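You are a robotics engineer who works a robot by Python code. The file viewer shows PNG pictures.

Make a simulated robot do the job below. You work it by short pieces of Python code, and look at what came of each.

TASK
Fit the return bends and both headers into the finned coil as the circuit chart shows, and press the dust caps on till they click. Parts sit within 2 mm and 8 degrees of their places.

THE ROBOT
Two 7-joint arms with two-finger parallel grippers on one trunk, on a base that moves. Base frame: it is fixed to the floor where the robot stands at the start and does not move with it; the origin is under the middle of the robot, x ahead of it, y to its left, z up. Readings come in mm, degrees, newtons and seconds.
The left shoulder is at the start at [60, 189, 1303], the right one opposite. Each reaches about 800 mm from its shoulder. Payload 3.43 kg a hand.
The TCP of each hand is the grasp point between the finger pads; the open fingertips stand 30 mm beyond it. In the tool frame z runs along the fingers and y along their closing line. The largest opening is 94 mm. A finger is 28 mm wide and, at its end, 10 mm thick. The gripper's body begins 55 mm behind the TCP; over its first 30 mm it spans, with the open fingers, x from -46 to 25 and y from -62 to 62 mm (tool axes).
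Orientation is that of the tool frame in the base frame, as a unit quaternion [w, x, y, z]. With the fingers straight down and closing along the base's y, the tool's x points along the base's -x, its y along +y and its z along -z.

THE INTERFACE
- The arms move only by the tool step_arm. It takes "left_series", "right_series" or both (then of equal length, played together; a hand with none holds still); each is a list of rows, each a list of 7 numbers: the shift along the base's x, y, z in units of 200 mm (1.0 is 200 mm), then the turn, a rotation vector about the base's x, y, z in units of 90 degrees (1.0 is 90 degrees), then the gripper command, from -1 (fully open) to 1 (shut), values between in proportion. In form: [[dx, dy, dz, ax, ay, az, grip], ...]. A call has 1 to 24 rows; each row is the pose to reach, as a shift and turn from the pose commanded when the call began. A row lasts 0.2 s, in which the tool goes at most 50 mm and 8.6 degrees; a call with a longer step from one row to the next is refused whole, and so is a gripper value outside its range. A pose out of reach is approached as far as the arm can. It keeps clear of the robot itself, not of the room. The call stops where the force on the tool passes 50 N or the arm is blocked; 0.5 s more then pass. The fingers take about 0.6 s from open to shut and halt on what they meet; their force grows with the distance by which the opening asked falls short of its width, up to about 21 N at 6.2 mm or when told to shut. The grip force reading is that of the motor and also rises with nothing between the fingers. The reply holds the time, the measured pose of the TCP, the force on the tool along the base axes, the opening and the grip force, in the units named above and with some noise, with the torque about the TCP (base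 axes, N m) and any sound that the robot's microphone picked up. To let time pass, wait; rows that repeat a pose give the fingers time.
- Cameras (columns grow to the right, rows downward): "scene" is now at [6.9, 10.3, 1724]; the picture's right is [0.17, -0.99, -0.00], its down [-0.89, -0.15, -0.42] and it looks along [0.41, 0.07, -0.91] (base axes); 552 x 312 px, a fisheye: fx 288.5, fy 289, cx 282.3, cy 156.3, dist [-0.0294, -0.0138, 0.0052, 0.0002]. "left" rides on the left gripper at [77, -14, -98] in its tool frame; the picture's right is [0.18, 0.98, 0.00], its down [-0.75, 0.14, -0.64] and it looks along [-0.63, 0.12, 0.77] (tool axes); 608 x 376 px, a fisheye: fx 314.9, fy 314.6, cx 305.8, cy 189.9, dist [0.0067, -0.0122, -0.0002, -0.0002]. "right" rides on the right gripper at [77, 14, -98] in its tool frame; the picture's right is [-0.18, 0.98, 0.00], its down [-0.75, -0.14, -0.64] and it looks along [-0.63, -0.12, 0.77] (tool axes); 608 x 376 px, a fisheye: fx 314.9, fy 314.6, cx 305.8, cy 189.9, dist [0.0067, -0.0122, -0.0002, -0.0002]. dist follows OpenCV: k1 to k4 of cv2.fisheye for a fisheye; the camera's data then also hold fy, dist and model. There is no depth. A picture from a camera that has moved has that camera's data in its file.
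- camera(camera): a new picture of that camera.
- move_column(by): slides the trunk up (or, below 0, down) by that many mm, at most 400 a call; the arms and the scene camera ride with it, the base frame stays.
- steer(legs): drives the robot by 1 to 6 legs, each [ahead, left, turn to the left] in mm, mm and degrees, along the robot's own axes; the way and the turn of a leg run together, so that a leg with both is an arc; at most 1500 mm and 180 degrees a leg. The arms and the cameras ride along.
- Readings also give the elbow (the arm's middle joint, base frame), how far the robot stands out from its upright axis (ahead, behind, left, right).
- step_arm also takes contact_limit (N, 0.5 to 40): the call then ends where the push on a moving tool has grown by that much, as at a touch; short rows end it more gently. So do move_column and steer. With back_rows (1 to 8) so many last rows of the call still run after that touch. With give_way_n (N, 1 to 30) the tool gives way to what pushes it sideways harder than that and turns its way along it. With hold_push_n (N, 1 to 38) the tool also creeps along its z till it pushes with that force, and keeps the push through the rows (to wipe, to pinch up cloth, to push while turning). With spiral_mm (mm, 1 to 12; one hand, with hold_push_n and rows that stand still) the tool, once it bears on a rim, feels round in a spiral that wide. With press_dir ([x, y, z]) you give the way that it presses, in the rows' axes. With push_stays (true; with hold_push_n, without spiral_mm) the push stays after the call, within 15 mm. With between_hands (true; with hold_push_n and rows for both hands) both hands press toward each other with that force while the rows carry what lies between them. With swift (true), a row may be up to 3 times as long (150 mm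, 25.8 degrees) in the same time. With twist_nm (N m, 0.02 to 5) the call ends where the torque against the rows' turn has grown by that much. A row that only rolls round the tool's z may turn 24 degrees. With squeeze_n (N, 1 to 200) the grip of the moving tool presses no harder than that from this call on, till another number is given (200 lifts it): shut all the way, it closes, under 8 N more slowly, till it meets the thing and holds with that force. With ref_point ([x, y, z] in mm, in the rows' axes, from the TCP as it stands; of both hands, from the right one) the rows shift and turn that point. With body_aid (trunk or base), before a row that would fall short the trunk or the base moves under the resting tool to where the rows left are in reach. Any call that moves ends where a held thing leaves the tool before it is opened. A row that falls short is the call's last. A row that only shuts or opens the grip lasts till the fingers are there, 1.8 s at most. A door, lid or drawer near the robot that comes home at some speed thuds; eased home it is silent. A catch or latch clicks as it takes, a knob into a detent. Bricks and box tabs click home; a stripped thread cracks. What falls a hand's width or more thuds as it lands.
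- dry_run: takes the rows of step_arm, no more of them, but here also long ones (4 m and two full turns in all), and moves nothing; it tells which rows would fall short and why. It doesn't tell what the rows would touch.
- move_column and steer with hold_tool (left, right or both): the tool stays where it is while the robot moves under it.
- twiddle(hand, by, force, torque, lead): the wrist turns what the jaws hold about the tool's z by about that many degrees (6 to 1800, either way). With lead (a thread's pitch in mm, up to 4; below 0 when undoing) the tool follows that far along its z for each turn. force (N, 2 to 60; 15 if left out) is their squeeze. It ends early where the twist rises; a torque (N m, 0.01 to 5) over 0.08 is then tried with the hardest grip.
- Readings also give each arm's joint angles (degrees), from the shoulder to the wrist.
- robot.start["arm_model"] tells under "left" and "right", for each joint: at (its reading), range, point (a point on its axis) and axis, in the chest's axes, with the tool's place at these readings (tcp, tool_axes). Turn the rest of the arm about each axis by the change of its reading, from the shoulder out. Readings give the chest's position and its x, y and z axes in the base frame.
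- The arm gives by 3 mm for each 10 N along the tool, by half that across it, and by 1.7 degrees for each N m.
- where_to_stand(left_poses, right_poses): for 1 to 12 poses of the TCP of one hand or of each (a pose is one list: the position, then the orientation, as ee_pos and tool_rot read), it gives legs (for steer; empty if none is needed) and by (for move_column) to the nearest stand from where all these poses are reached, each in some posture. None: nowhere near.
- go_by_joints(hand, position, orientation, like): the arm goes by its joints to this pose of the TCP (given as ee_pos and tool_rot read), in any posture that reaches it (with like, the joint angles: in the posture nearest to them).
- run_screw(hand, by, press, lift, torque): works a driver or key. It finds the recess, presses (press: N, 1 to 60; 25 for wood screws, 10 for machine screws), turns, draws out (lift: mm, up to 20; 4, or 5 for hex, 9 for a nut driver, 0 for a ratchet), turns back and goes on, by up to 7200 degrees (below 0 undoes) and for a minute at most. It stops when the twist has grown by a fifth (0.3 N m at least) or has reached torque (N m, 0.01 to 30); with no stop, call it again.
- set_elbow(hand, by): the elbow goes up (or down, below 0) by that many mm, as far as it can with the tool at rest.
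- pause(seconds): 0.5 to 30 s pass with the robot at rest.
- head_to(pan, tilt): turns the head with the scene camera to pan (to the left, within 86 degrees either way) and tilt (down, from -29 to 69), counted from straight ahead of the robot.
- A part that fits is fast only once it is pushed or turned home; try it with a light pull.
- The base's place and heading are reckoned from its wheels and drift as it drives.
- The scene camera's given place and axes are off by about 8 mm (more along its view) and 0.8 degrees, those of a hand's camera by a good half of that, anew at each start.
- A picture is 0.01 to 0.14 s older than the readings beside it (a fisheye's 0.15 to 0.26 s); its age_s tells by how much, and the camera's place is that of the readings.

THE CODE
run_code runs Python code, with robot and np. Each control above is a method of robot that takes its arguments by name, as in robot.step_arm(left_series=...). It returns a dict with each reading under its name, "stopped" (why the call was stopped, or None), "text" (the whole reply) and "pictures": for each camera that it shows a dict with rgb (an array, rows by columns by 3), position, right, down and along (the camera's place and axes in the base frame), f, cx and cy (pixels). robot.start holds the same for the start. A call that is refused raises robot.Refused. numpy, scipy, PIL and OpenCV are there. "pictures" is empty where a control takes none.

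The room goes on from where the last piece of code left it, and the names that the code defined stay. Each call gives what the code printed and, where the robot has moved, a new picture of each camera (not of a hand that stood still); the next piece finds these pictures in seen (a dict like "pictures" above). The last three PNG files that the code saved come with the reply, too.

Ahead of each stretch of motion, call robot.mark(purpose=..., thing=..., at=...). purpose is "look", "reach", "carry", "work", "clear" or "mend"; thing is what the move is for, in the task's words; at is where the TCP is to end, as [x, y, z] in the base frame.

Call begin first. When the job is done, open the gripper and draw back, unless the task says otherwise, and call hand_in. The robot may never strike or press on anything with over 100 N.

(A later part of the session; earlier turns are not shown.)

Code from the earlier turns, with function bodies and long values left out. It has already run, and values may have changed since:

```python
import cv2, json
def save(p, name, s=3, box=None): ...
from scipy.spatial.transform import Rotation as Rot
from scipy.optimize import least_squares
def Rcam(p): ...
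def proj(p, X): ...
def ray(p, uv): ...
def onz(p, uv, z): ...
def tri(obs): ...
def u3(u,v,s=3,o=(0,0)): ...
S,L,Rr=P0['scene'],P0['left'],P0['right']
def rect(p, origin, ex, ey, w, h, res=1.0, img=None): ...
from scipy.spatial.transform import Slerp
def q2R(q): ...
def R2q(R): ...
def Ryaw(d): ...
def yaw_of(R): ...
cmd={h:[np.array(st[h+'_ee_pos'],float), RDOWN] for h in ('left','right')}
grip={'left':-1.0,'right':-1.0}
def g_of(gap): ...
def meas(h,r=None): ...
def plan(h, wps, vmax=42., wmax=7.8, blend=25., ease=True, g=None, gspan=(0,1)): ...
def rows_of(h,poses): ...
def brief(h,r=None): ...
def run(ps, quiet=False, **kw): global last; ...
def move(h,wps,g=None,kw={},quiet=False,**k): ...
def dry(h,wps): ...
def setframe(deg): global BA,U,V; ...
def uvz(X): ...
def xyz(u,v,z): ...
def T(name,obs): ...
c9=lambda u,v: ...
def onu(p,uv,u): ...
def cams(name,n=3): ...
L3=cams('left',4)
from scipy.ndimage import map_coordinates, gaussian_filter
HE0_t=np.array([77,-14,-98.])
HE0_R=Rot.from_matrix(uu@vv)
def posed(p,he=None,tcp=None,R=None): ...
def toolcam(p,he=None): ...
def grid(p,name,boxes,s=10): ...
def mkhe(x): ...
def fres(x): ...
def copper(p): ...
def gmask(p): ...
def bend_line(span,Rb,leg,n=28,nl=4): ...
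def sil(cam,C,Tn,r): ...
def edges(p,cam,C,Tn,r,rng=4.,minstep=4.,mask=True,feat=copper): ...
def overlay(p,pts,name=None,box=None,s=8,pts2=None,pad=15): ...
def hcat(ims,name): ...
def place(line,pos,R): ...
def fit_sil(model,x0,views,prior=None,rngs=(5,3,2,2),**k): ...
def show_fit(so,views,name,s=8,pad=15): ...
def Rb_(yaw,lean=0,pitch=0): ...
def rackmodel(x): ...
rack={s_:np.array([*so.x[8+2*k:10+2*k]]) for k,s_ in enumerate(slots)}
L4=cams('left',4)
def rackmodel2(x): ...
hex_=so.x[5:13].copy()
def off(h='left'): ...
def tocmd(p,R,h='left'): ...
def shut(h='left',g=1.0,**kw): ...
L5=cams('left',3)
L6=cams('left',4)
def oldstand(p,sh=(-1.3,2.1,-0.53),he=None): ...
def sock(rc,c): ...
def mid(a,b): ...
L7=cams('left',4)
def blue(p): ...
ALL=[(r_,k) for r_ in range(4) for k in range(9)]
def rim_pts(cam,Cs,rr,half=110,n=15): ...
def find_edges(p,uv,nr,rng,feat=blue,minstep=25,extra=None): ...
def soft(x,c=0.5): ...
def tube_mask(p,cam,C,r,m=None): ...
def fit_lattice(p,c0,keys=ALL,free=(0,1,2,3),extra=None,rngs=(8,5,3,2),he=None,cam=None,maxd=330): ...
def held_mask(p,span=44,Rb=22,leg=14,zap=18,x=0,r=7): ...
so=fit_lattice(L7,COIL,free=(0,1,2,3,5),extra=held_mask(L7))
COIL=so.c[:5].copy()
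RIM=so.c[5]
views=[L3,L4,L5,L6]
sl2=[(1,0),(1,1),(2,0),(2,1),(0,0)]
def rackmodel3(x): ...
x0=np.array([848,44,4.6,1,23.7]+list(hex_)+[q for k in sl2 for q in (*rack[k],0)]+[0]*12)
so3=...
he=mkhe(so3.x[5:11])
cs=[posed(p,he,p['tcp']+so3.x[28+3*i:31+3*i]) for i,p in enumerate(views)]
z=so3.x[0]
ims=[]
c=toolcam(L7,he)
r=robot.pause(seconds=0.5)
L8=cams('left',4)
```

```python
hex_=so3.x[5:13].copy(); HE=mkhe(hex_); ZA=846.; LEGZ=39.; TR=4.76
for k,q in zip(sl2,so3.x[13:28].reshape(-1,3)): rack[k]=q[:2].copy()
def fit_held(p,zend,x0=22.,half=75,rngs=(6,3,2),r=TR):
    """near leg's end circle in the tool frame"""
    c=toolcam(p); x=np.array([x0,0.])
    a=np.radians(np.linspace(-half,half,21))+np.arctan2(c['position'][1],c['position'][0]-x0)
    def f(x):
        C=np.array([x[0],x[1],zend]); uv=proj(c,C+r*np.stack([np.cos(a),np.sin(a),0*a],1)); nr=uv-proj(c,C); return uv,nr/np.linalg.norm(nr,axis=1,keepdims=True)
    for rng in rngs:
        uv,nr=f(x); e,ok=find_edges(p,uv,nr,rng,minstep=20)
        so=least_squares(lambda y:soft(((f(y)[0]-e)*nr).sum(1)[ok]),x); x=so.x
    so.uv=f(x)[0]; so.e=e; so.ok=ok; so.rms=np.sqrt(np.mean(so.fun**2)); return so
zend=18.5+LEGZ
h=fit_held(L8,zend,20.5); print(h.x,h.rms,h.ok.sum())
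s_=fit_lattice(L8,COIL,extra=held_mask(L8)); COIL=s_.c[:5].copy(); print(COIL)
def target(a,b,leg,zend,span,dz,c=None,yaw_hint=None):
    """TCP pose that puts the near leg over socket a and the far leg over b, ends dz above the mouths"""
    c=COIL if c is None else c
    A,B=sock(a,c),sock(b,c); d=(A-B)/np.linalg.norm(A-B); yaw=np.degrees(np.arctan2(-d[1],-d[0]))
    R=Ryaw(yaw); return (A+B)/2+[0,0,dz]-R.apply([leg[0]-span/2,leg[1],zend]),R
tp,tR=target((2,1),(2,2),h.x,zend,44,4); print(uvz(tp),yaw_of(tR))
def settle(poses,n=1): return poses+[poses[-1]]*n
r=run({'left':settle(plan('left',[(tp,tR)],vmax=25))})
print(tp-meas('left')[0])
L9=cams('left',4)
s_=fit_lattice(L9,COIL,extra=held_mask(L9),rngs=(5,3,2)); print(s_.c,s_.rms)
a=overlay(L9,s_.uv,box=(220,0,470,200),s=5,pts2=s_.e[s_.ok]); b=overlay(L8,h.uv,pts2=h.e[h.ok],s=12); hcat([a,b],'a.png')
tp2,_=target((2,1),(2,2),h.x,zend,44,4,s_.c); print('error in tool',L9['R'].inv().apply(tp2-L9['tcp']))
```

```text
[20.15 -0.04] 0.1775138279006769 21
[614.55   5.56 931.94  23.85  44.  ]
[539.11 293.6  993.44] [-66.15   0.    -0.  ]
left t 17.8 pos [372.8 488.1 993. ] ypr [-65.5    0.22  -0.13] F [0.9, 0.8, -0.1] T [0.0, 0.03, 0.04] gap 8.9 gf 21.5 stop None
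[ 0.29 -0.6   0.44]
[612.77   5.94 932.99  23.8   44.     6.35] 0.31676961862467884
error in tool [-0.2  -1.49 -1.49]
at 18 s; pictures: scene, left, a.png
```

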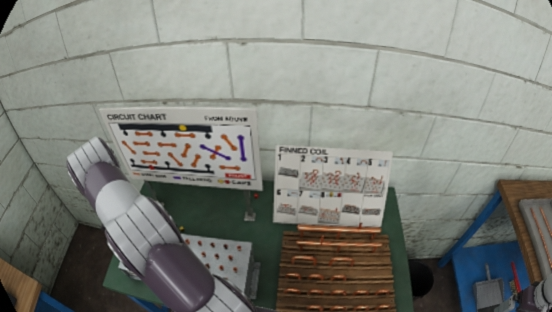

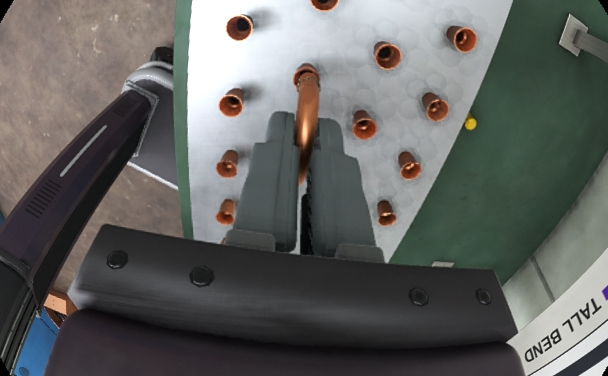

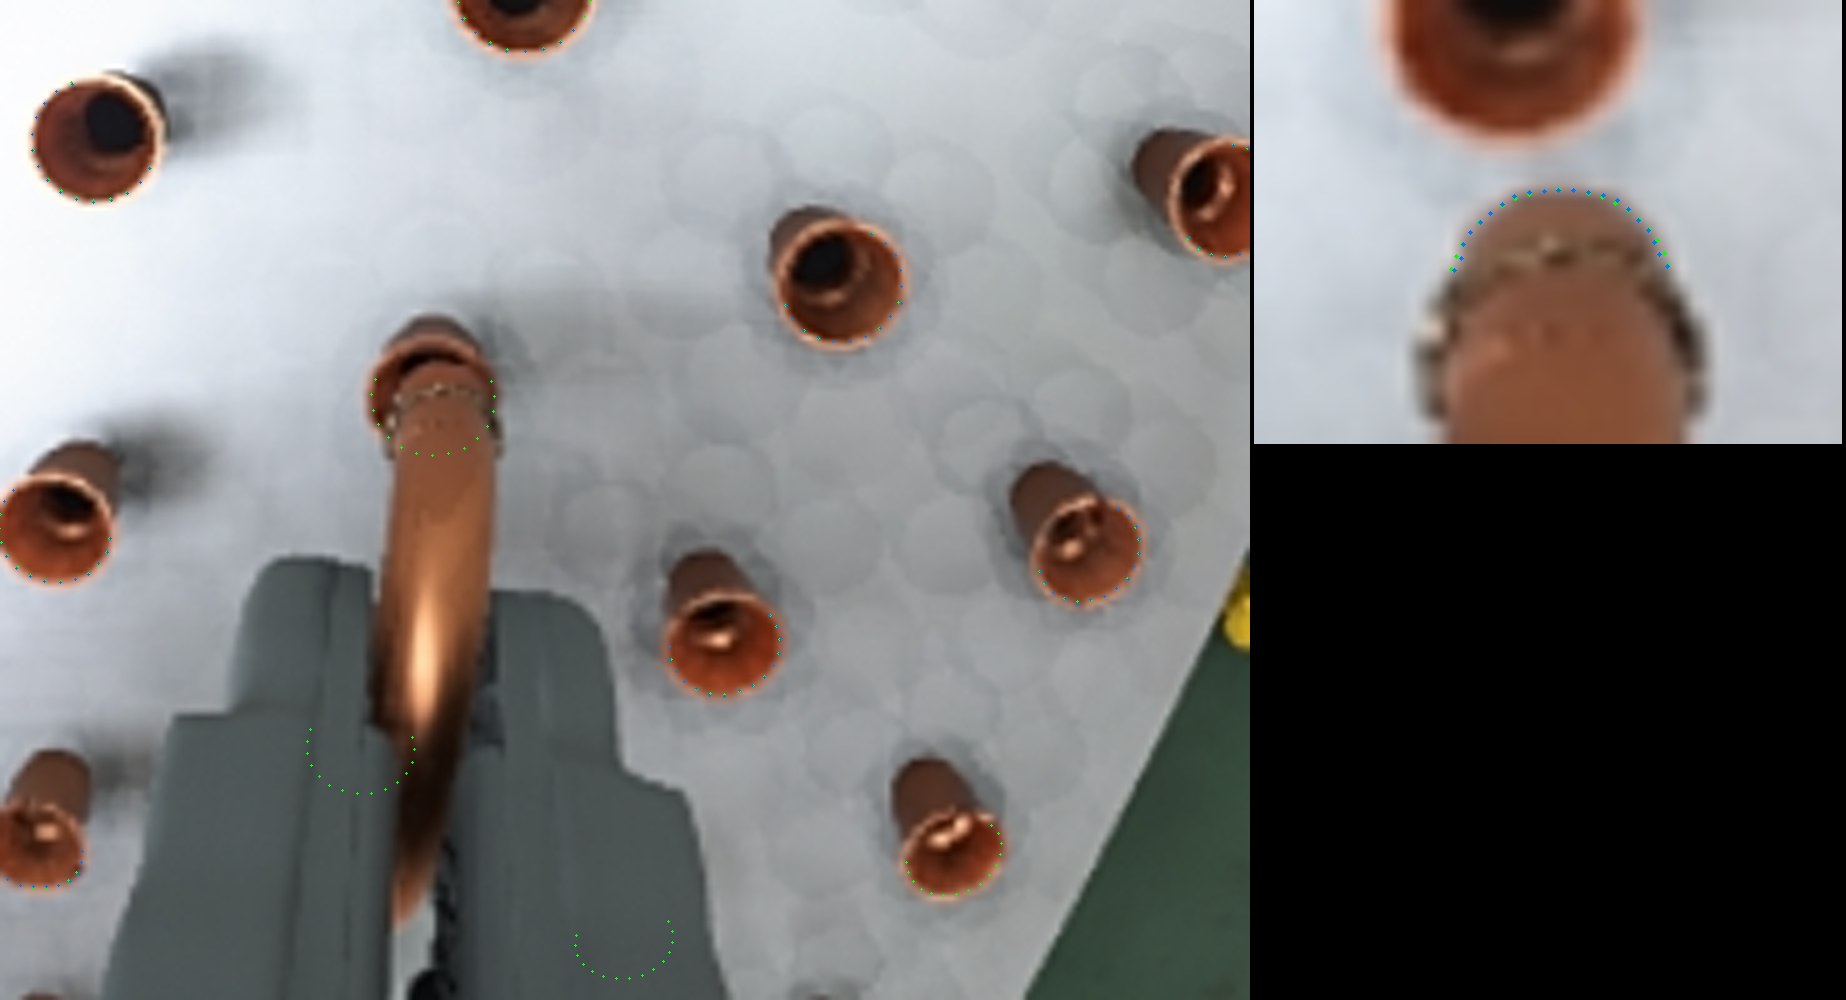

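```python
def given(p):
    # TCP as implied by the camera's stated place
    return p['position']-p['R'].apply(HE0_t)
for p in (L8,L9):
    s2=fit_lattice(p,COIL,extra=held_mask(p),cam=posed(p,None,given(p))); print(s2.c, given(p)-p['tcp'])
err=tp2-L9['tcp']; print(err)
Rc=Rot.from_euler('z',-0.5,degrees=True)*cmd['left'][1]
p0=cmd['left'][0]+[err[0],err[1],0]
robot.mark(purpose='work',thing='short return bend 1',at=(p0+[0,0,-13]).tolist())
g=grip['left']
r=run({'left':[(p0+[0,0,dz],Rc,g) for dz in (0,-1.5,-4,-7,-10,-13,-15)]},contact_limit=8)
print(r['text'])
L10=cams('left',3); overlay(L10,np.array([[0,0]]),'a.png',box=(220,0,470,200),s=5)
```

```text
[613.07   6.86 932.95  23.85  44.     6.35] [-1.88  0.58  1.02]
[613.     5.75 931.17  23.8   44.     6.35] [ 0.29 -0.09 -1.82]
[-1.27 -0.8   1.49]
left t 20.0 pos [373.4 487.5 980.9] ypr [-65.92   0.22  -0.13] F [1.9, -0.8, 2.2] T [0.02, -0.07, 0.02] gap 8.9 gf 21.0 stop stopped in row 7 (left hand): the force on the tool changed by as much as was asked; the commanded pose now lies on the row's line, as far along as the tool got
t: 20.0
left_ee_pos: [373.4, 487.5, 980.9]
left_tool_rot: [-0.001, 0.544, 0.839, -0.002]
left_ft_force: [1.9, -0.8, 2.2]
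left_ft_torque: [0.02, -0.07, 0.02]
left_finger_gap: 8.9
left_grasp_force: 21.0
left_joint angles: [79.5, 52.6, 15.8, 90.4, -0.3, 21.3, -145.4]
left_elbow: [347.4, 360.5, 1427.8]
right_ee_pos: [560.0, -544.3, 1168.5]
right_tool_rot: [0.0, -0.002, 1.0, -0.001]
right_ft_force: [-0.3, -0.8, -0.7]
right_ft_torque: [-0.01, -0.01, 0.01]
right_finger_gap: 93.9
right_grasp_force: 0.1
right_joint angles: [43.3, 17.6, 16.3, 108.7, 0.0, 37.3, -43.3]
right_elbow: [420.2, -415.3, 1565.4]
left joints allow a turn about the tool's z of: [20.0, -310.0]
trunk travel left (down, up): [-876.0, 114.0]
robot x, y, heading: [239.1, -110.7, 0.3]
stands out: [375.0, 256.0, 690.0, 496.0]
chest position: [238.5, -111.3, 1302.6]
chest axes: [[1.0, 0.0032, -0.0006], [-0.0032, 1.0, -0.0003], [0.0006, 0.0003, 1.0]]
head pan, tilt: [28.1, 43.9]
stopped in row 7 (left hand): the force on the tool changed by as much as was asked; the commanded pose now lies on the row's line, as far along as the tool got
at 20 s; pictures: scene, left, a.png
```

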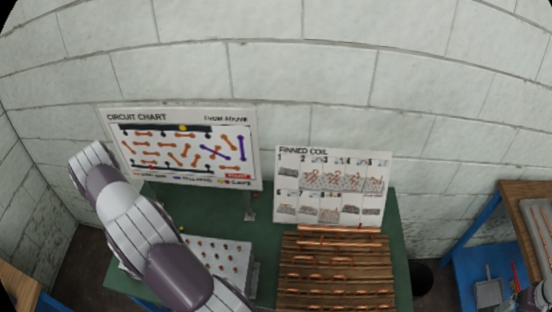

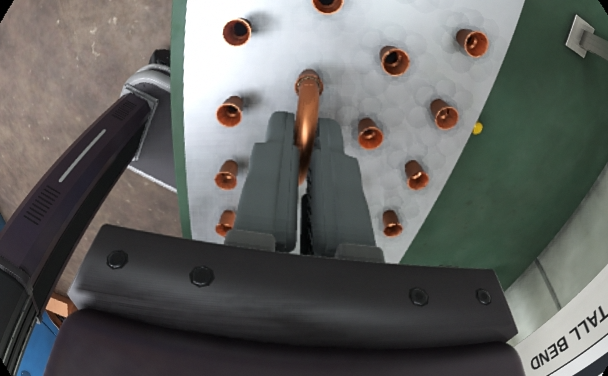

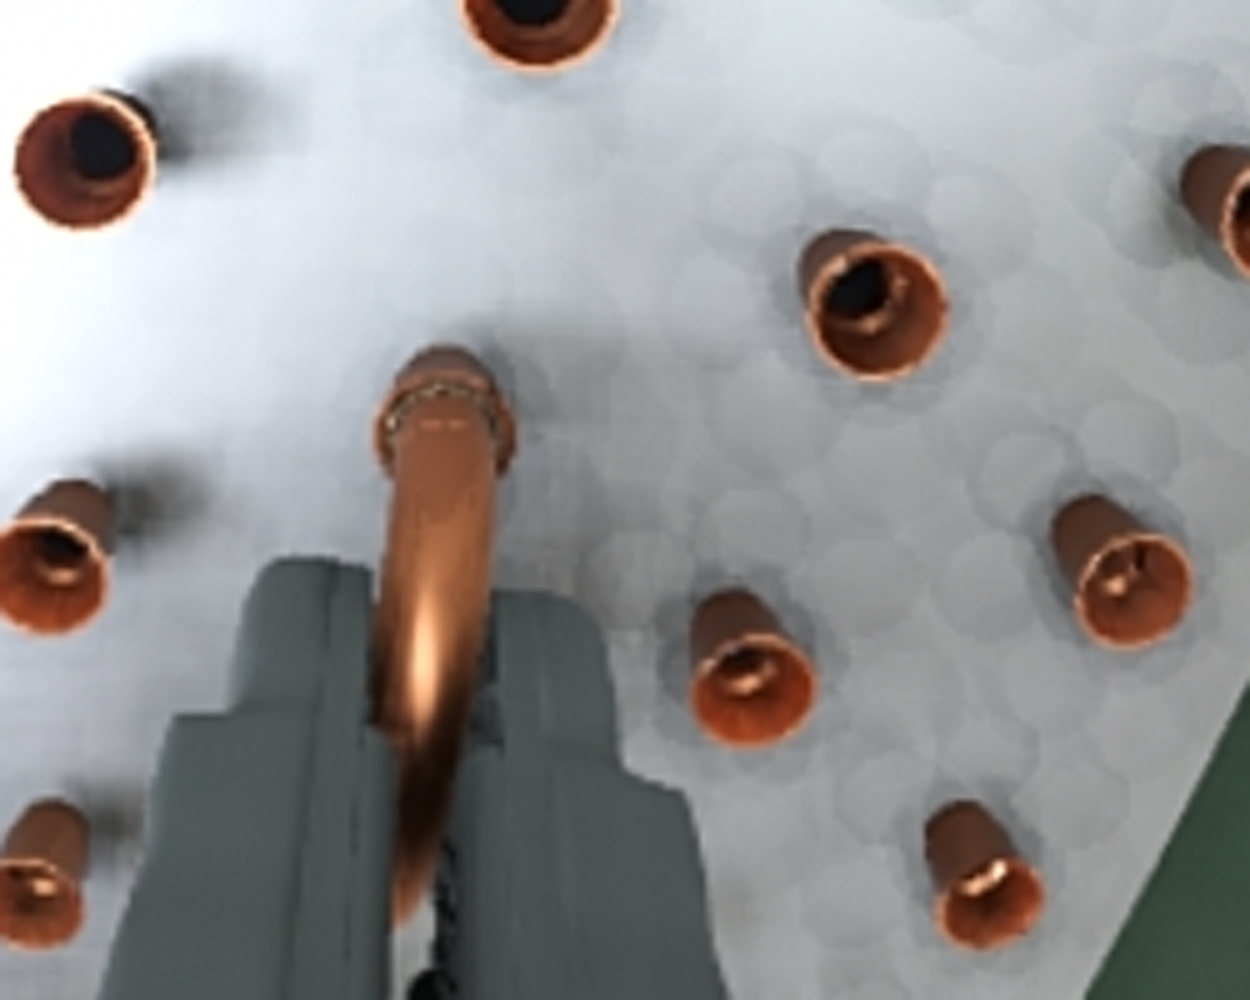

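```python
def sounds(r): return [l for l in r['text'].split('\n') if ':' not in l[:32] or 'sound' in l or 'heard' in l or 'click' in l]
p0,R0=cmd['left']
r=run({'left':[(p0,R0,grip['left'])]*4},hold_push_n=14); print(r['text'])
L11=cams('left',3); hcat([overlay(p,np.array([[0,0]]),box=(270,50,350,190),s=8) for p in (L10,L11)],'a.png')
for p in (L10,L11):
    s_=fit_lattice(p,COIL,extra=held_mask(p),rngs=(5,3,2)); print(s_.c,s_.rms,'mouth in tool',p['R'].inv().apply(sock((2,1),s_.c)-p['tcp']),given(p)-p['tcp'])
```

```text
left t 20.9 pos [373.3 487.3 980.8] ypr [-65.92   0.25   0.03] F [1.1, -1.5, 13.2] T [-0.06, -0.09, 0.02] gap 8.9 gf 21.5 stop None
t: 20.9
left_ee_pos: [373.3, 487.3, 980.8]
left_tool_rot: [-0.002, 0.544, 0.839, -0.001]
left_ft_force: [1.1, -1.5, 13.2]
left_mean force: [1.32, -0.8, 9.83]
left_ft_torque: [-0.06, -0.09, 0.02]
left_finger_gap: 8.9
left_grasp_force: 21.5
left_joint angles: [79.5, 52.8, 15.7, 90.1, -0.3, 21.3, -145.4]
left_elbow: [352.0, 360.6, 1424.0]
right_ee_pos: [560.0, -546.1, 1168.2]
right_tool_rot: [0.0, -0.002, 1.0, 0.0]
right_ft_force: [0.1, 0.0, 0.4]
right_mean force: [0.17, -0.08, 0.14]
right_ft_torque: [-0.02, 0.0, 0.0]
right_finger_gap: 93.9
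right_grasp_force: 0.1
right_joint angles: [43.3, 17.7, 16.3, 108.7, 0.0, 37.2, -43.3]
right_elbow: [419.6, -409.7, 1565.4]
left joints allow a turn about the tool's z of: [20.0, -310.0]
trunk travel left (down, up): [-876.0, 114.0]
robot x, y, heading: [239.1, -110.7, 0.3]
stands out: [375.0, 256.0, 690.0, 497.0]
chest position: [238.5, -112.9, 1302.8]
chest axes: [[1.0, 0.0032, -0.0003], [-0.0032, 1.0, 0.0009], [0.0004, -0.0009, 1.0]]
head pan, tilt: [28.1, 43.9]
[615.13   5.5  932.21  23.93  44.     6.35] 0.2789516544597381 mouth in tool [20.14  0.15 48.68] [-1.88 -1.31 -0.32]
[615.16   5.53 932.13  23.96  44.     6.35] 0.29581802892272974 mouth in tool [20.15  0.18 48.72] [-1.04  1.26 -0.63]
at 21 s; pictures: scene, a.png
```

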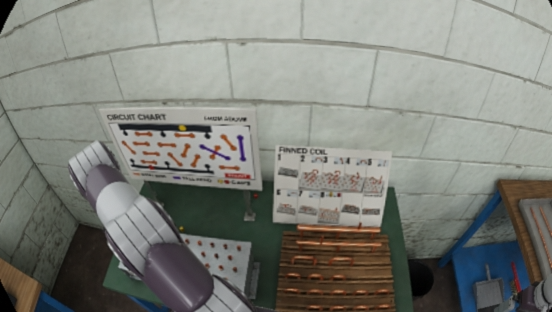

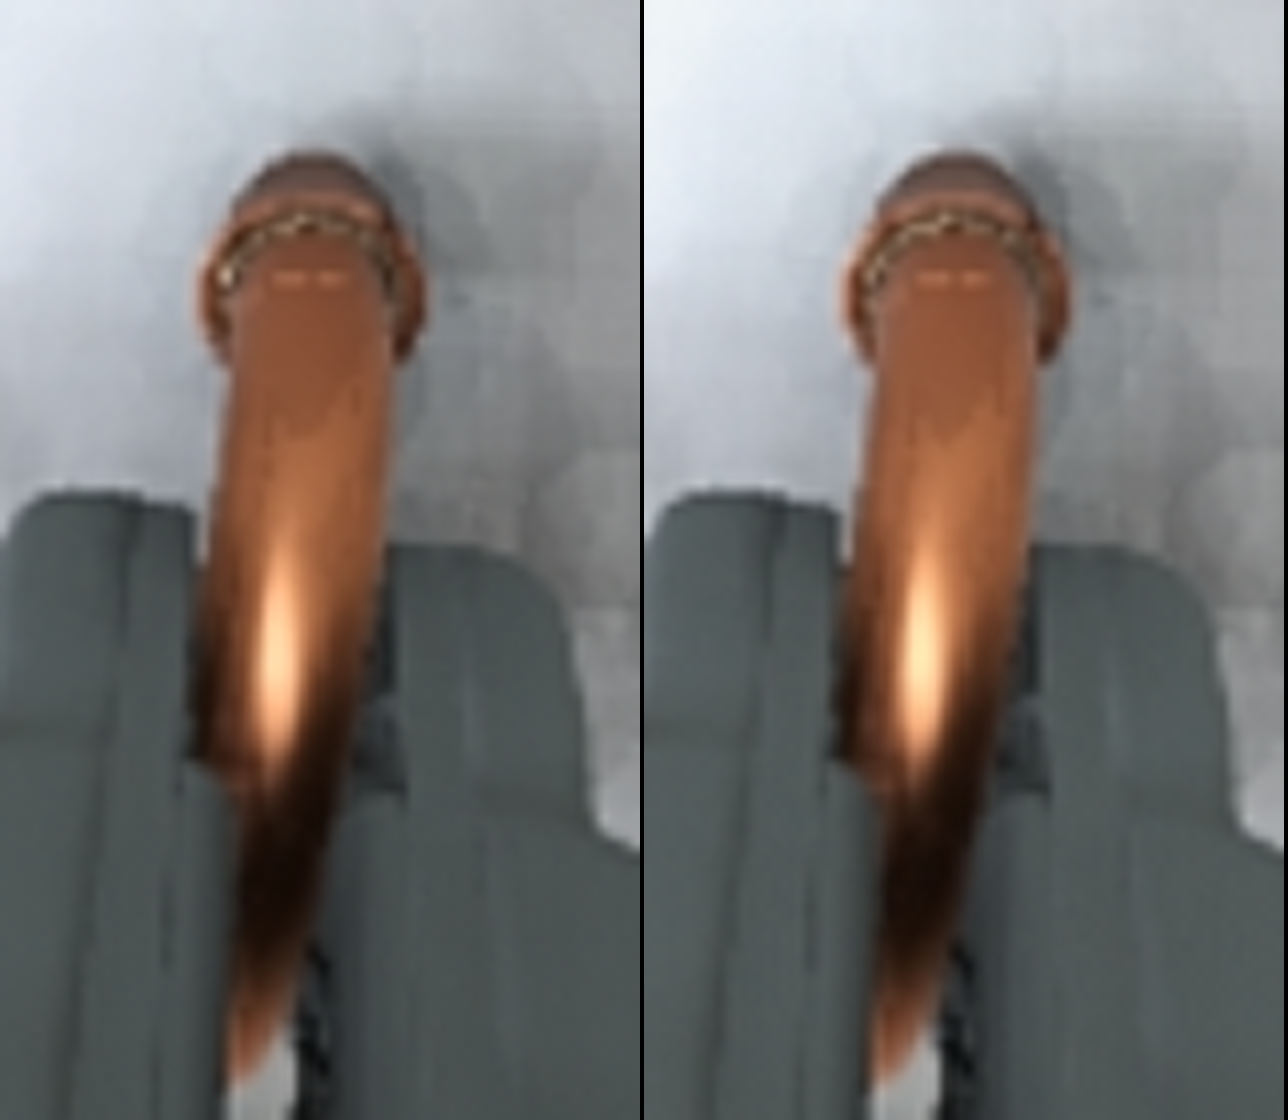

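```python
cam=posed(L11); a=np.linspace(0,2*np.pi,20,endpoint=False); cir=np.stack([np.cos(a),np.sin(a),0*a],1)
ims=[]
for k in ((3,1),(1,1),(1,2),(0,1)):
    C=sock(k,s_.c)
    ims.append(overlay(L11,proj(cam,np.vstack([C+7*cir])),pts2=proj(cam,C+4.1*cir-[0,0,9.5]),s=12,pad=5))
hcat(ims,'a.png')
```

```text
at 21 s; pictures: a.png
```

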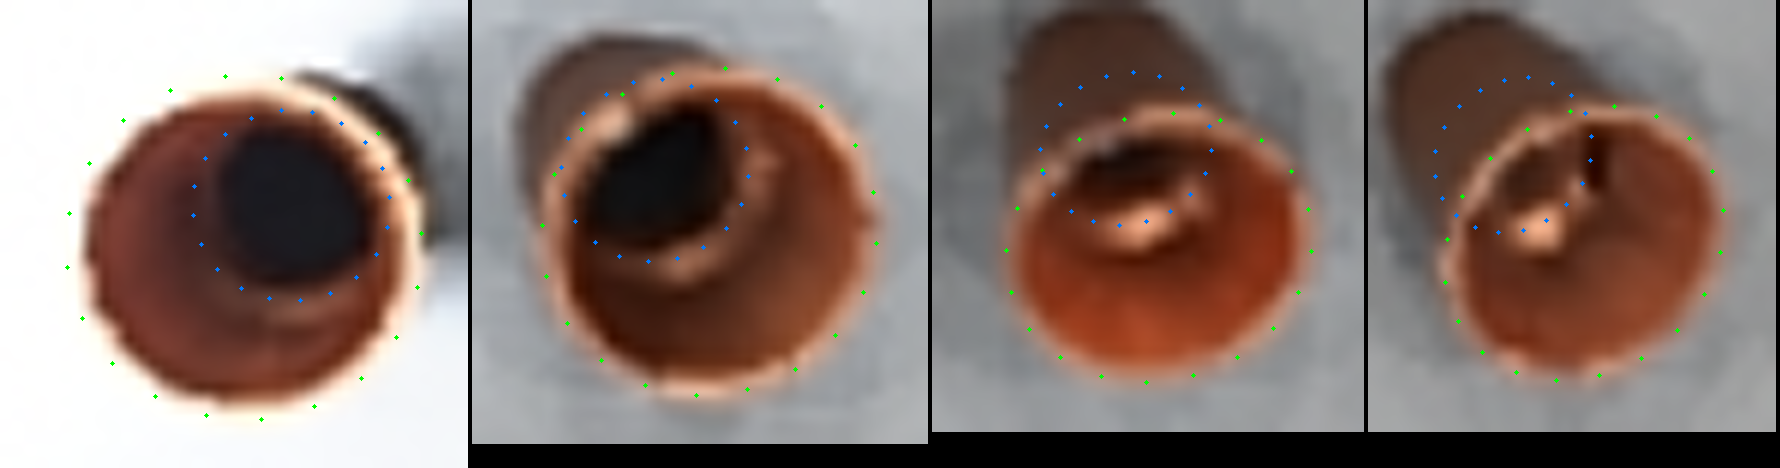

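```python
r=robot.pause(seconds=0.5); last=r; brief('left')
fz=r['left_ft_force'][2]
up=max(fz,0)*0.3+1.2
p0,R0=cmd['left']
r=run({'left':[(p0+[0,0,up],R0,1.0)]*2}); print(r.get('left_mean force'))
```

```text
left t 21.4 pos [373.3 487.3 980.8] ypr [-65.92   0.25   0.03] F [1.0, -1.5, 13.1] T [0.0, -0.08, -0.01] gap 8.9 gf 20.7 stop None
left t 22.0 pos [373.4 487.3 980.9] ypr [-65.92   0.22  -0.13] F [0.2, 1.2, 2.5] T [0.06, 0.03, 0.02] gap 8.9 gf 20.9 stop None
None
at 22 s; pictures: scene
```

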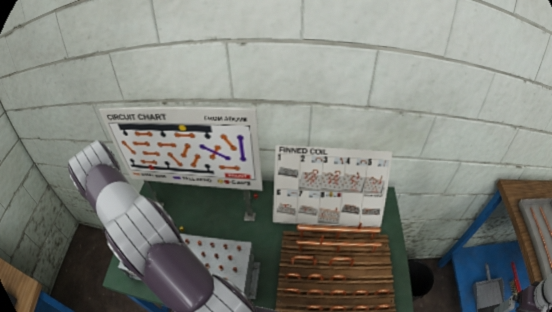

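```python
cmd['left'][0]=meas('left')[0]-[0,0,1.1]
p0,R0=cmd['left']
r=run({'left':[(p0+[0,0,2.7],R0,1.0)]*3}); print(r.get('left_mean force'), r['text'].split('\n')[-1])
```

```text
left t 22.7 pos [374.1 488.2 983.9] ypr [-65.92   0.35  -0.32] F [0.0, 0.0, -0.8] T [0.01, 0.03, -0.02] gap 8.9 gf 21.0 stop None
[0.16, -0.46, -0.63] head pan, tilt: [28.1, 43.9]
at 23 s; pictures: scene
```

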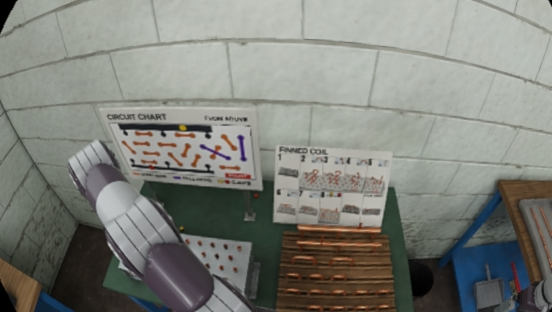

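```python
p0,R0=cmd['left']
r=run({'left':[(p0,R0,1.0)]*6},hold_push_n=22); print(r['text'].split('\n')[-2:])
L12=cams('left',3); hcat([overlay(p,np.array([[0,0]]),box=(270,50,350,190),s=8) for p in (L11,L12)],'a.png')
s_=fit_lattice(L12,COIL,extra=held_mask(L12),rngs=(5,3,2)); print(s_.c,s_.rms,'mouth in tool',L12['R'].inv().apply(sock((2,1),s_.c)-L12['tcp']))
```

```text
left t 24.3 pos [373.7 487.2 979.3] ypr [-65.92   0.13   0.22] F [0.9, -1.3, 19.4] T [-0.04, -0.02, -0.02] gap 9.5 gf 20.6 stop None
['chest axes: [[1.0, 0.0032, -0.0001], [-0.0032, 1.0, 0.0016], [0.0001, -0.0016, 1.0]]', 'head pan, tilt: [28.1, 43.9]']
[615.38   5.81 932.22  23.95  44.     6.35] 0.28562865061290027 mouth in tool [20.59 -0.05 47.18]
at 24 s; pictures: scene, left, a.png
```

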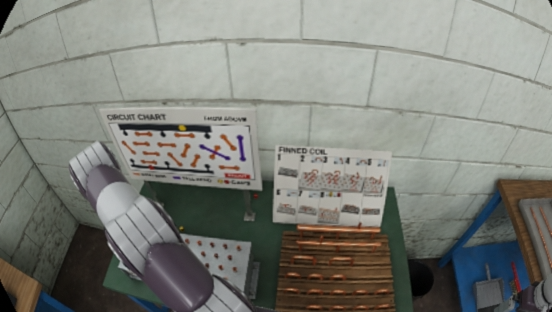

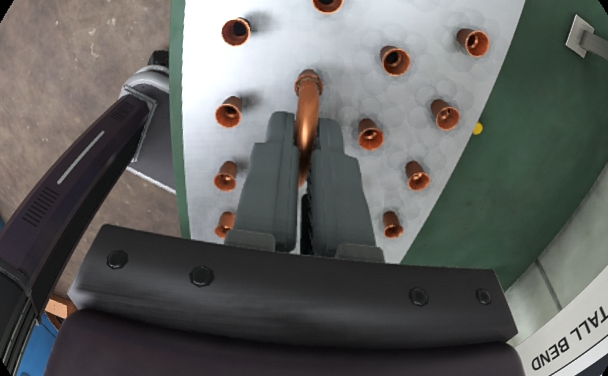

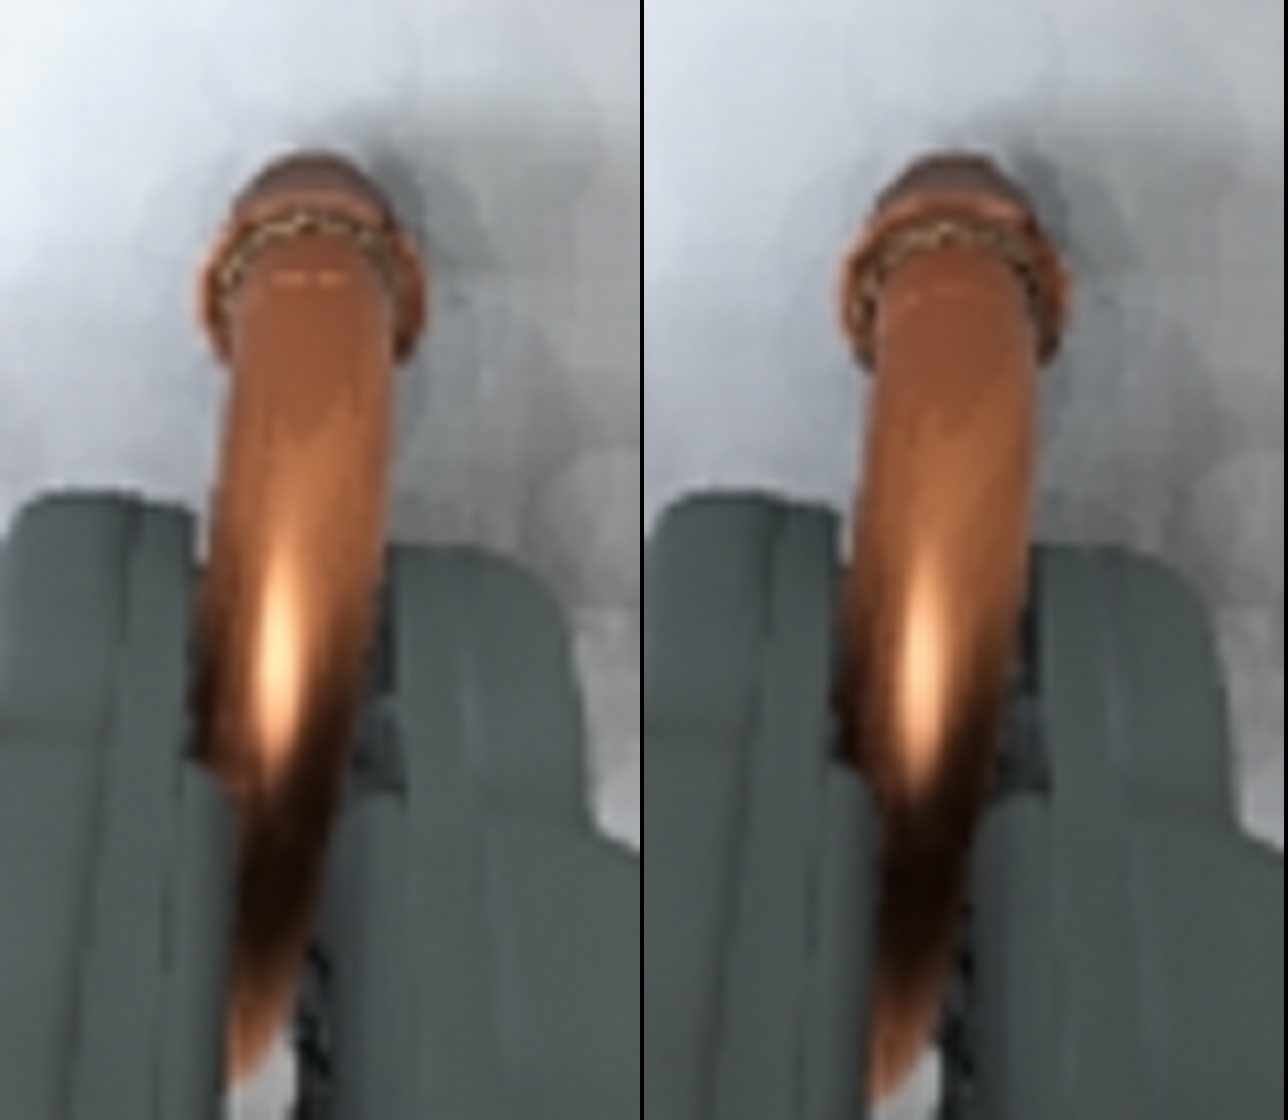

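```python
COIL=np.array([614.9,5.6,932.1,23.9,44.])
def plan2(h,wps,g=None,gspan=(0,1),vmax=46.,wmax=8.0,blend=45.,acc=22.,vend=4.):
    """smooth path through rounded corners. wps: (pos, Rot or None[, speed limit per row on the way to it])"""
    p0,R0=cmd[h]; ps=[p0]+[np.asarray(w[0],float) for w in wps]; Rs=[R0]
    for w in wps: Rs.append(w[1] if w[1] is not None else Rs[-1])
    vl=[w[2] if len(w)>2 else vmax for w in wps]; ps=np.array(ps)
    ln=np.maximum(np.linalg.norm(np.diff(ps,axis=0),axis=1),1e-3); S_=np.concatenate([[0],np.cumsum(ln)]); sl=Slerp(S_,Rot.concatenate(Rs))
    ss=np.linspace(0,S_[-1],1500); X=np.stack([np.interp(ss,S_,ps[:,k]) for k in range(3)],1)
    for i in range(1,len(ps)-1):
        ba=min(blend,ln[i-1]*(0.5 if i>1 else 0.6)); bb=min(blend,ln[i]*0.5); m=(ss>S_[i]-ba)&(ss<S_[i]+bb)
        t=((ss[m]-S_[i]+ba)/(ba+bb))[:,None]; A=ps[i]+(ps[i-1]-ps[i])*ba/ln[i-1]; B=ps[i]+(ps[i+1]-ps[i])*bb/ln[i]
        X[m]=(1-t)**2*A+2*t*(1-t)*ps[i]+t*t*B
    RR=sl(np.clip(ss,0,S_[-1])); dX=np.linalg.norm(np.diff(X,axis=0),axis=1); dA=np.degrees((RR[1:]*RR[:-1].inv()).magnitude())
    seg=np.clip(np.searchsorted(S_,ss[:-1],side='right')-1,0,len(vl)-1)
    d=np.maximum(np.maximum(dX,dA*vmax/wmax),1e-6); v=np.array(vl,float)[seg]
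    v[0]=min(v[0],8.); v[-1]=min(v[-1],vend)
    for i in range(1,len(v)): v[i]=min(v[i],np.sqrt(v[i-1]**2+2*acc*d[i]))
    for i in range(len(v)-2,-1,-1): v[i]=min(v[i],np.sqrt(v[i+1]**2+2*acc*0.6*d[i]))
    tt=np.concatenate([[0],np.cumsum(d/v)]); n=int(np.ceil(tt[-1])); idx=np.interp(np.arange(1,n+1)*tt[-1]/n,tt,np.arange(len(tt)))
    g0=grip[h]; g1=g0 if g is None else g; out=[]
    for j,q in enumerate(idx):
        f=np.clip(((j+1)/n-gspan[0])/max(gspan[1]-gspan[0],1e-6),0,1)
        out.append((np.array([np.interp(q,np.arange(len(tt)),X[:,k]) for k in range(3)]),sl(min(np.interp(q,np.arange(len(tt)),ss),S_[-1])),g0+(g1-g0)*f))
    return out
def go(wps,h='left',n_settle=0,kw={},**k):
    P=plan2(h,wps,**k); P=P+[P[-1]]*n_settle
    r=run({h:P},**kw); print('   rows',len(P),'cmd-meas',cmd[h][0]-meas(h)[0]); return r
def yawR(R): return yaw_of(R)[0]
def lerp_yaw(R0,R1,f): return Ryaw(yawR(R0)+f*(yawR(R1)-yawR(R0)))
RP=Ryaw(23.9-90); GOPEN=g_of(21); ZG=864.5
def release(g=GOPEN,lift=0.):
    p0,R0=cmd['left']
    if lift>0: run({'left':[(p0+[0,0,lift],R0,grip['left'])]},quiet=True)
    return shut(g=g)
def fetch(uv,name,zg=ZG,ztr=1020.,R=None,ve=-60.,zh=45):
    R=R or RP; p=uvz(cmd['left'][0]); R0=cmd['left'][1]; tg=xyz(uv[0],uv[1],zg)
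    robot.mark(purpose='reach',thing=name,at=tg.tolist())
    f=(p[1]-ve)/(p[1]-uv[1]); um=p[0]+(uv[0]-p[0])*f
    r=go([(xyz(p[0],p[1],ztr+5),None),(xyz(um,ve,ztr-5),lerp_yaw(R0,R,f)),(xyz(uv[0],uv[1],zg+zh),R),(tg,None,16)],blend=40)
    return r
cmd['left'][0]=np.array([371.8,486.7,979.3-9.0]); cmd['left'][1]=Ryaw(-66.3)
robot.mark(purpose='clear',thing='short return bend 1',at=xyz(540,294,1025).tolist())
release(lift=8.5)
Q1=cams('left',3)
r=fetch(rack[(1,0)],'short return bend 2')
G0=cams('left',2)
hcat([overlay(p,np.array([[0,0]]),box=(230,30,400,220),s=5) for p in (Q1,G0)],'a.png')
```

```text
left t 25.4 pos [373.3 487.3 979.6] ypr [-66.01   0.32  -0.07] F [0.4, 0.3, -0.5] T [0.0, 0.02, 0.02] gap 20.8 gf 0.1 stop None
left t 29.8 pos [540.7  53.7 864.3] ypr [-66.01   0.32  -0.07] F [-0.7, 0.5, 0.2] T [-0.02, 0.0, -0.02] gap 20.8 gf 0.1 stop None
   rows 17 cmd-meas [-0.18  0.43  0.2 ]
at 30 s; pictures: scene, left, a.png
```

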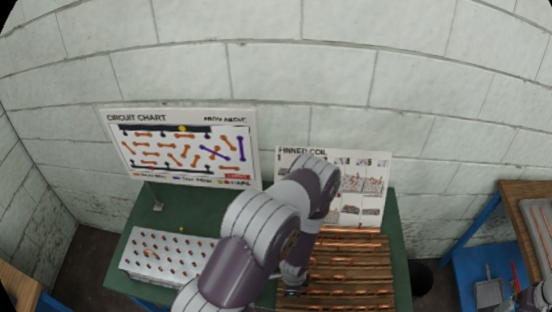

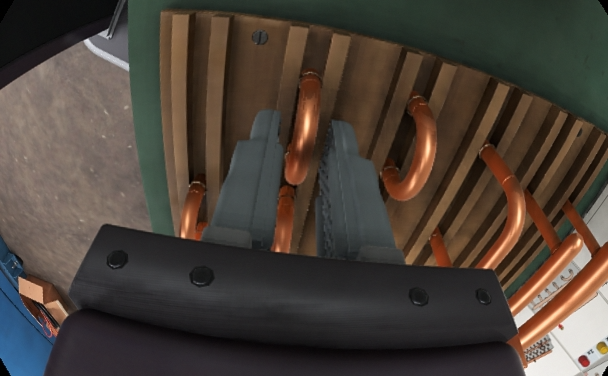

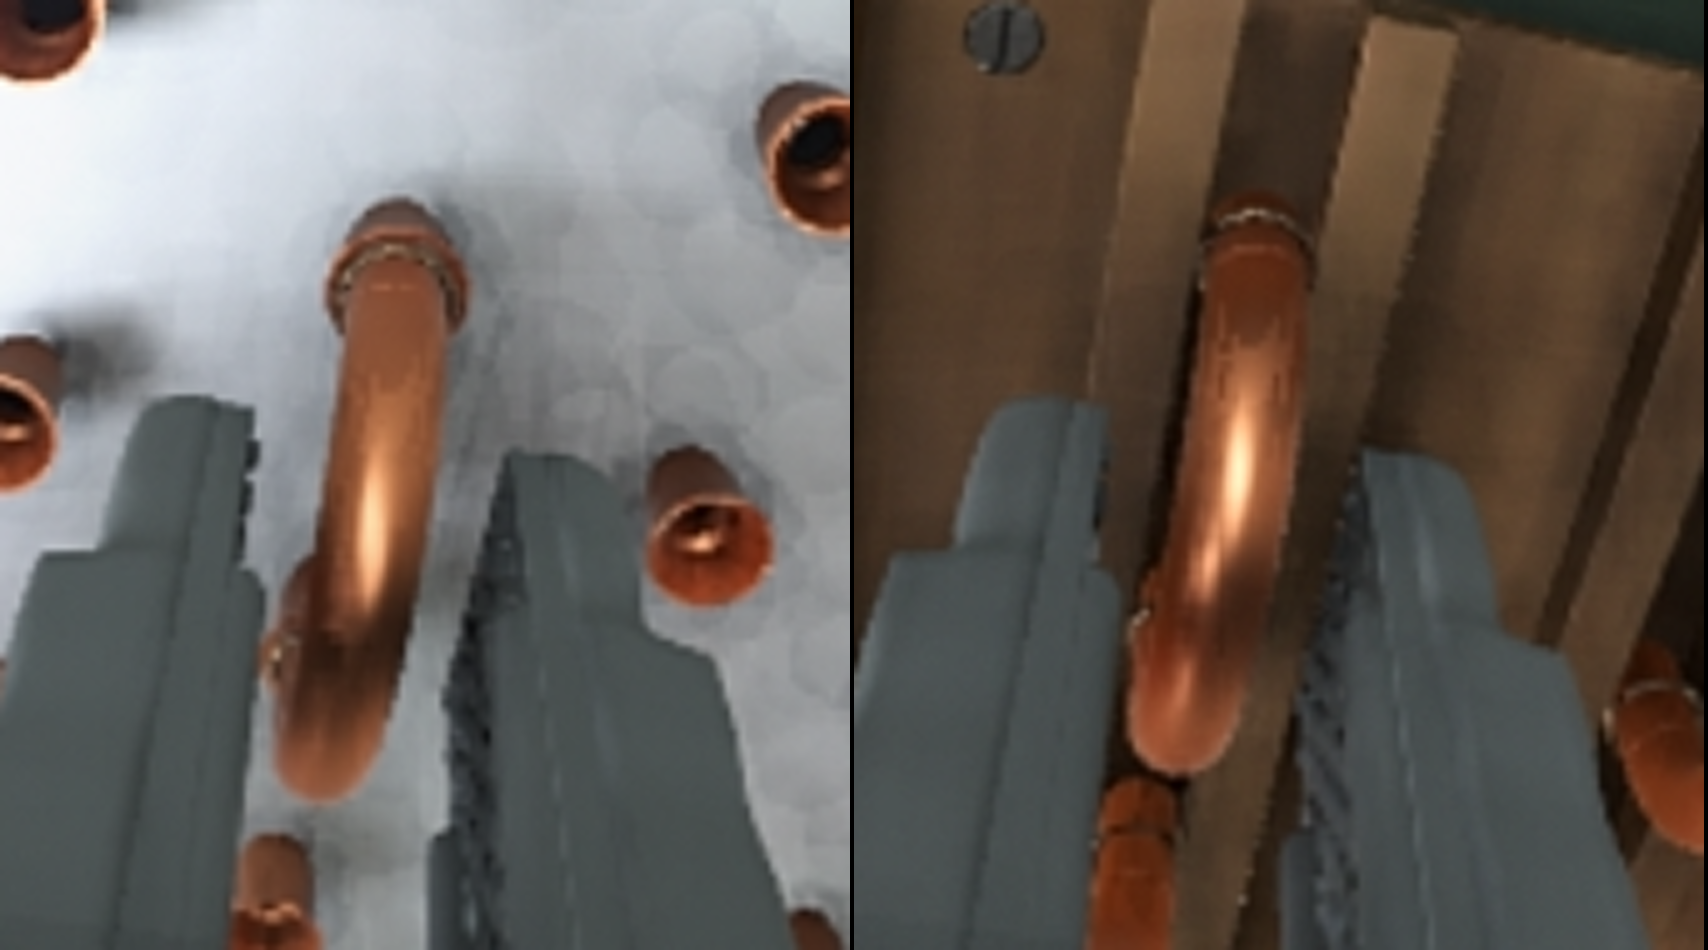

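```python
def fit_held(p,zend,x0=22.,half=70,rngs=(7,3,2),r=TR,feat=blue,minstep=20):
    c=toolcam(p); x=np.array([x0,0.])
    a=np.radians(np.linspace(-half,half,21))+np.arctan2(c['position'][1],c['position'][0]-x0)
    def f(x):
        C=np.array([x[0],x[1],zend]); uv=proj(c,C+r*np.stack([np.cos(a),np.sin(a),0*a],1)); nr=uv-proj(c,C); return uv,nr/np.linalg.norm(nr,axis=1,keepdims=True)
    for rng in rngs:
        uv,nr=f(x); e,ok=find_edges(p,uv,nr,rng,feat=feat,minstep=minstep)
        so=least_squares(lambda y:np.append(soft(((f(y)[0]-e)*nr).sum(1)[ok]),y[1]*0.5),x); x=so.x
    so.uv=f(x)[0]; so.e=e; so.ok=ok; so.rms=np.sqrt(np.mean(so.fun**2)); return so
def redness(p):
    if 'red' not in p:
        a=p['rgb'].astype(float)+8; p['red']=gaussian_filter(100*np.log(a[...,0]/a[...,1]),0.6)
    return p['red']
def fit_held_rack(p,zend,x0=22.,**k):
    # coarse search first: the outermost strong red-to-dark step along the leg
    c=toolcam(p); best=None
    for xx in np.arange(x0-5,x0+5.1,0.25):
        a=np.radians(np.linspace(-45,45,9))-0.2; D=np.stack([np.cos(a),np.sin(a),0*a],1); C=np.array([xx,0,zend])
        f=lambda r:map_coordinates(redness(p),proj(c,C+r*D)[:,::-1].T,order=1).mean()
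        sc=f(TR-0.9)-np.mean([f(TR+d) for d in (0.9,2,3,4)])-max(0,max(f(TR+d) for d in (2,3,4,5))-f(TR+7)-5)*1.5
        if best is None or sc>best[0]: best=(sc,xx)
    return fit_held(p,zend,best[1],rngs=(2,1.5),feat=redness,minstep=5,half=60,**k)
print('check on bend 1 (20.15):',fit_held_rack(L6,57.5).x)
log={}
placed=[((2,1),(2,2),44,22,30.)]
def placed_mask(p,cam,c=None):
    m=np.zeros(p['rgb'].shape[:2],np.uint8); c=COIL if c is None else c
    for a,b,span,Rb,hgt in placed:
        A,B=sock(a,c),sock(b,c); d=A-B; C,_=place(bend_line(span,Rb,hgt-Rb),(A+B)/2+[0,0,hgt],Rb_(np.degrees(np.arctan2(d[1],d[0]))))
        tube_mask(p,cam,C,6.0,m)
    return m>0
def grab(name,zbot=ZA-LEGZ,x0=22.):
    r=shut(); p=cams('left',3)
    assert 7.5<r['left_finger_gap']<10.5, r['left_finger_gap']
    zend=p['tcp'][2]-zbot
    h=fit_held_rack(p,zend,x0); print('   held',h.x,'zend',round(zend,1),'rms',round(h.rms,2),h.ok.sum())
    log[name]=dict(G=p,h=h,zend=zend); return log[name]
def carry(name,a,b,span=44,ztr=None,dz=5,zlift=50):
    d=log[name]; tp,tR=target(a,b,d['h'].x,d['zend'],span,dz); d.update(a=a,b=b,span=span)
    ztr=ztr or (990+d['zend']); p=uvz(cmd['left'][0]); R0=cmd['left'][1]; t=uvz(tp)
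    robot.mark(purpose='carry',thing=name,at=(tp-[0,0,dz+9]).tolist())
    ve=-75; f=(ve-p[1])/(t[1]-p[1]); um=p[0]+(t[0]-p[0])*f
    go([(xyz(p[0],p[1],p[2]+zlift),None,30),(xyz(um,ve,ztr-12),lerp_yaw(R0,tR,f)),(xyz(t[0],t[1],ztr),tR),(tp,None,20)],blend=40,n_settle=1,vend=2.5)
    return aim(name)
def aim(name):
    d=log[name]; p=cams('left',3); cam=posed(p); span=d['span']
    m=held_mask(p,span=span,Rb=22,leg=d['zend']-18-22,x=d['h'].x[0]-span/2)|placed_mask(p,cam)
    used=[k for q in placed for k in q[:2]]
    s_=fit_lattice(p,COIL,keys=[k for k in ALL if k not in used],extra=m,rngs=(7,4,3,2),maxd=290)
    tp2,tR2=target(d['a'],d['b'],d['h'].x,d['zend'],span,0,s_.c); err=tp2-p['tcp']
    dy=(yawR(tR2)-yawR(p['R'])+180)%360-180
    print('   lattice',s_.c[:4],'rms',round(s_.rms,2),s_.ok.sum(),'err tool',p['R'].inv().apply(err),'dyaw',round(dy,2))
    d.update(H=p,s=s_,err=err,dy=dy); return d
def view(name,fn='a.png',more=[]):
    d=log[name]; ims=[overlay(d['G'],d['h'].uv,pts2=d['h'].e[d['h'].ok],s=8,pad=14)]
    if 'H' in d: ims.append(overlay(d['H'],np.vstack([d['s'].uv,d['h'].uv]),box=(180,0,480,230),s=4,pts2=d['s'].e[d['s'].ok]))
    for p in more: ims.append(overlay(p,np.array([[0,0]]),box=(260,40,360,210),s=5))
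    hcat(ims,fn)
grab('short return bend 2'); carry('short return bend 2',(1,1),(1,2)); view('short return bend 2')
```

```text
check on bend 1 (20.15): [20.24 -0.2 ]
left t 30.4 pos [540.3  53.5 863.9] ypr [-66.01   0.32  -0.07] F [-0.3, 0.0, 0.1] T [-0.01, -0.02, 0.0] gap 8.8 gf 20.9 stop None
   held [21.98 -0.04] zend 56.9 rms 0.36 21
left t 35.0 pos [400.4 521.7 994.1] ypr [-66.01   0.32  -0.07] F [-0.1, 0.3, -0.1] T [-0.01, -0.02, -0.01] gap 8.8 gf 20.7 stop None
   rows 19 cmd-meas [-0.53 -0.29 -0.1 ]
   lattice [613.69   4.4  932.81  23.76] rms 0.28 83 err tool [-1.17 -1.06  4.39] dyaw -0.22
at 35 s; pictures: scene, left, a.png
```

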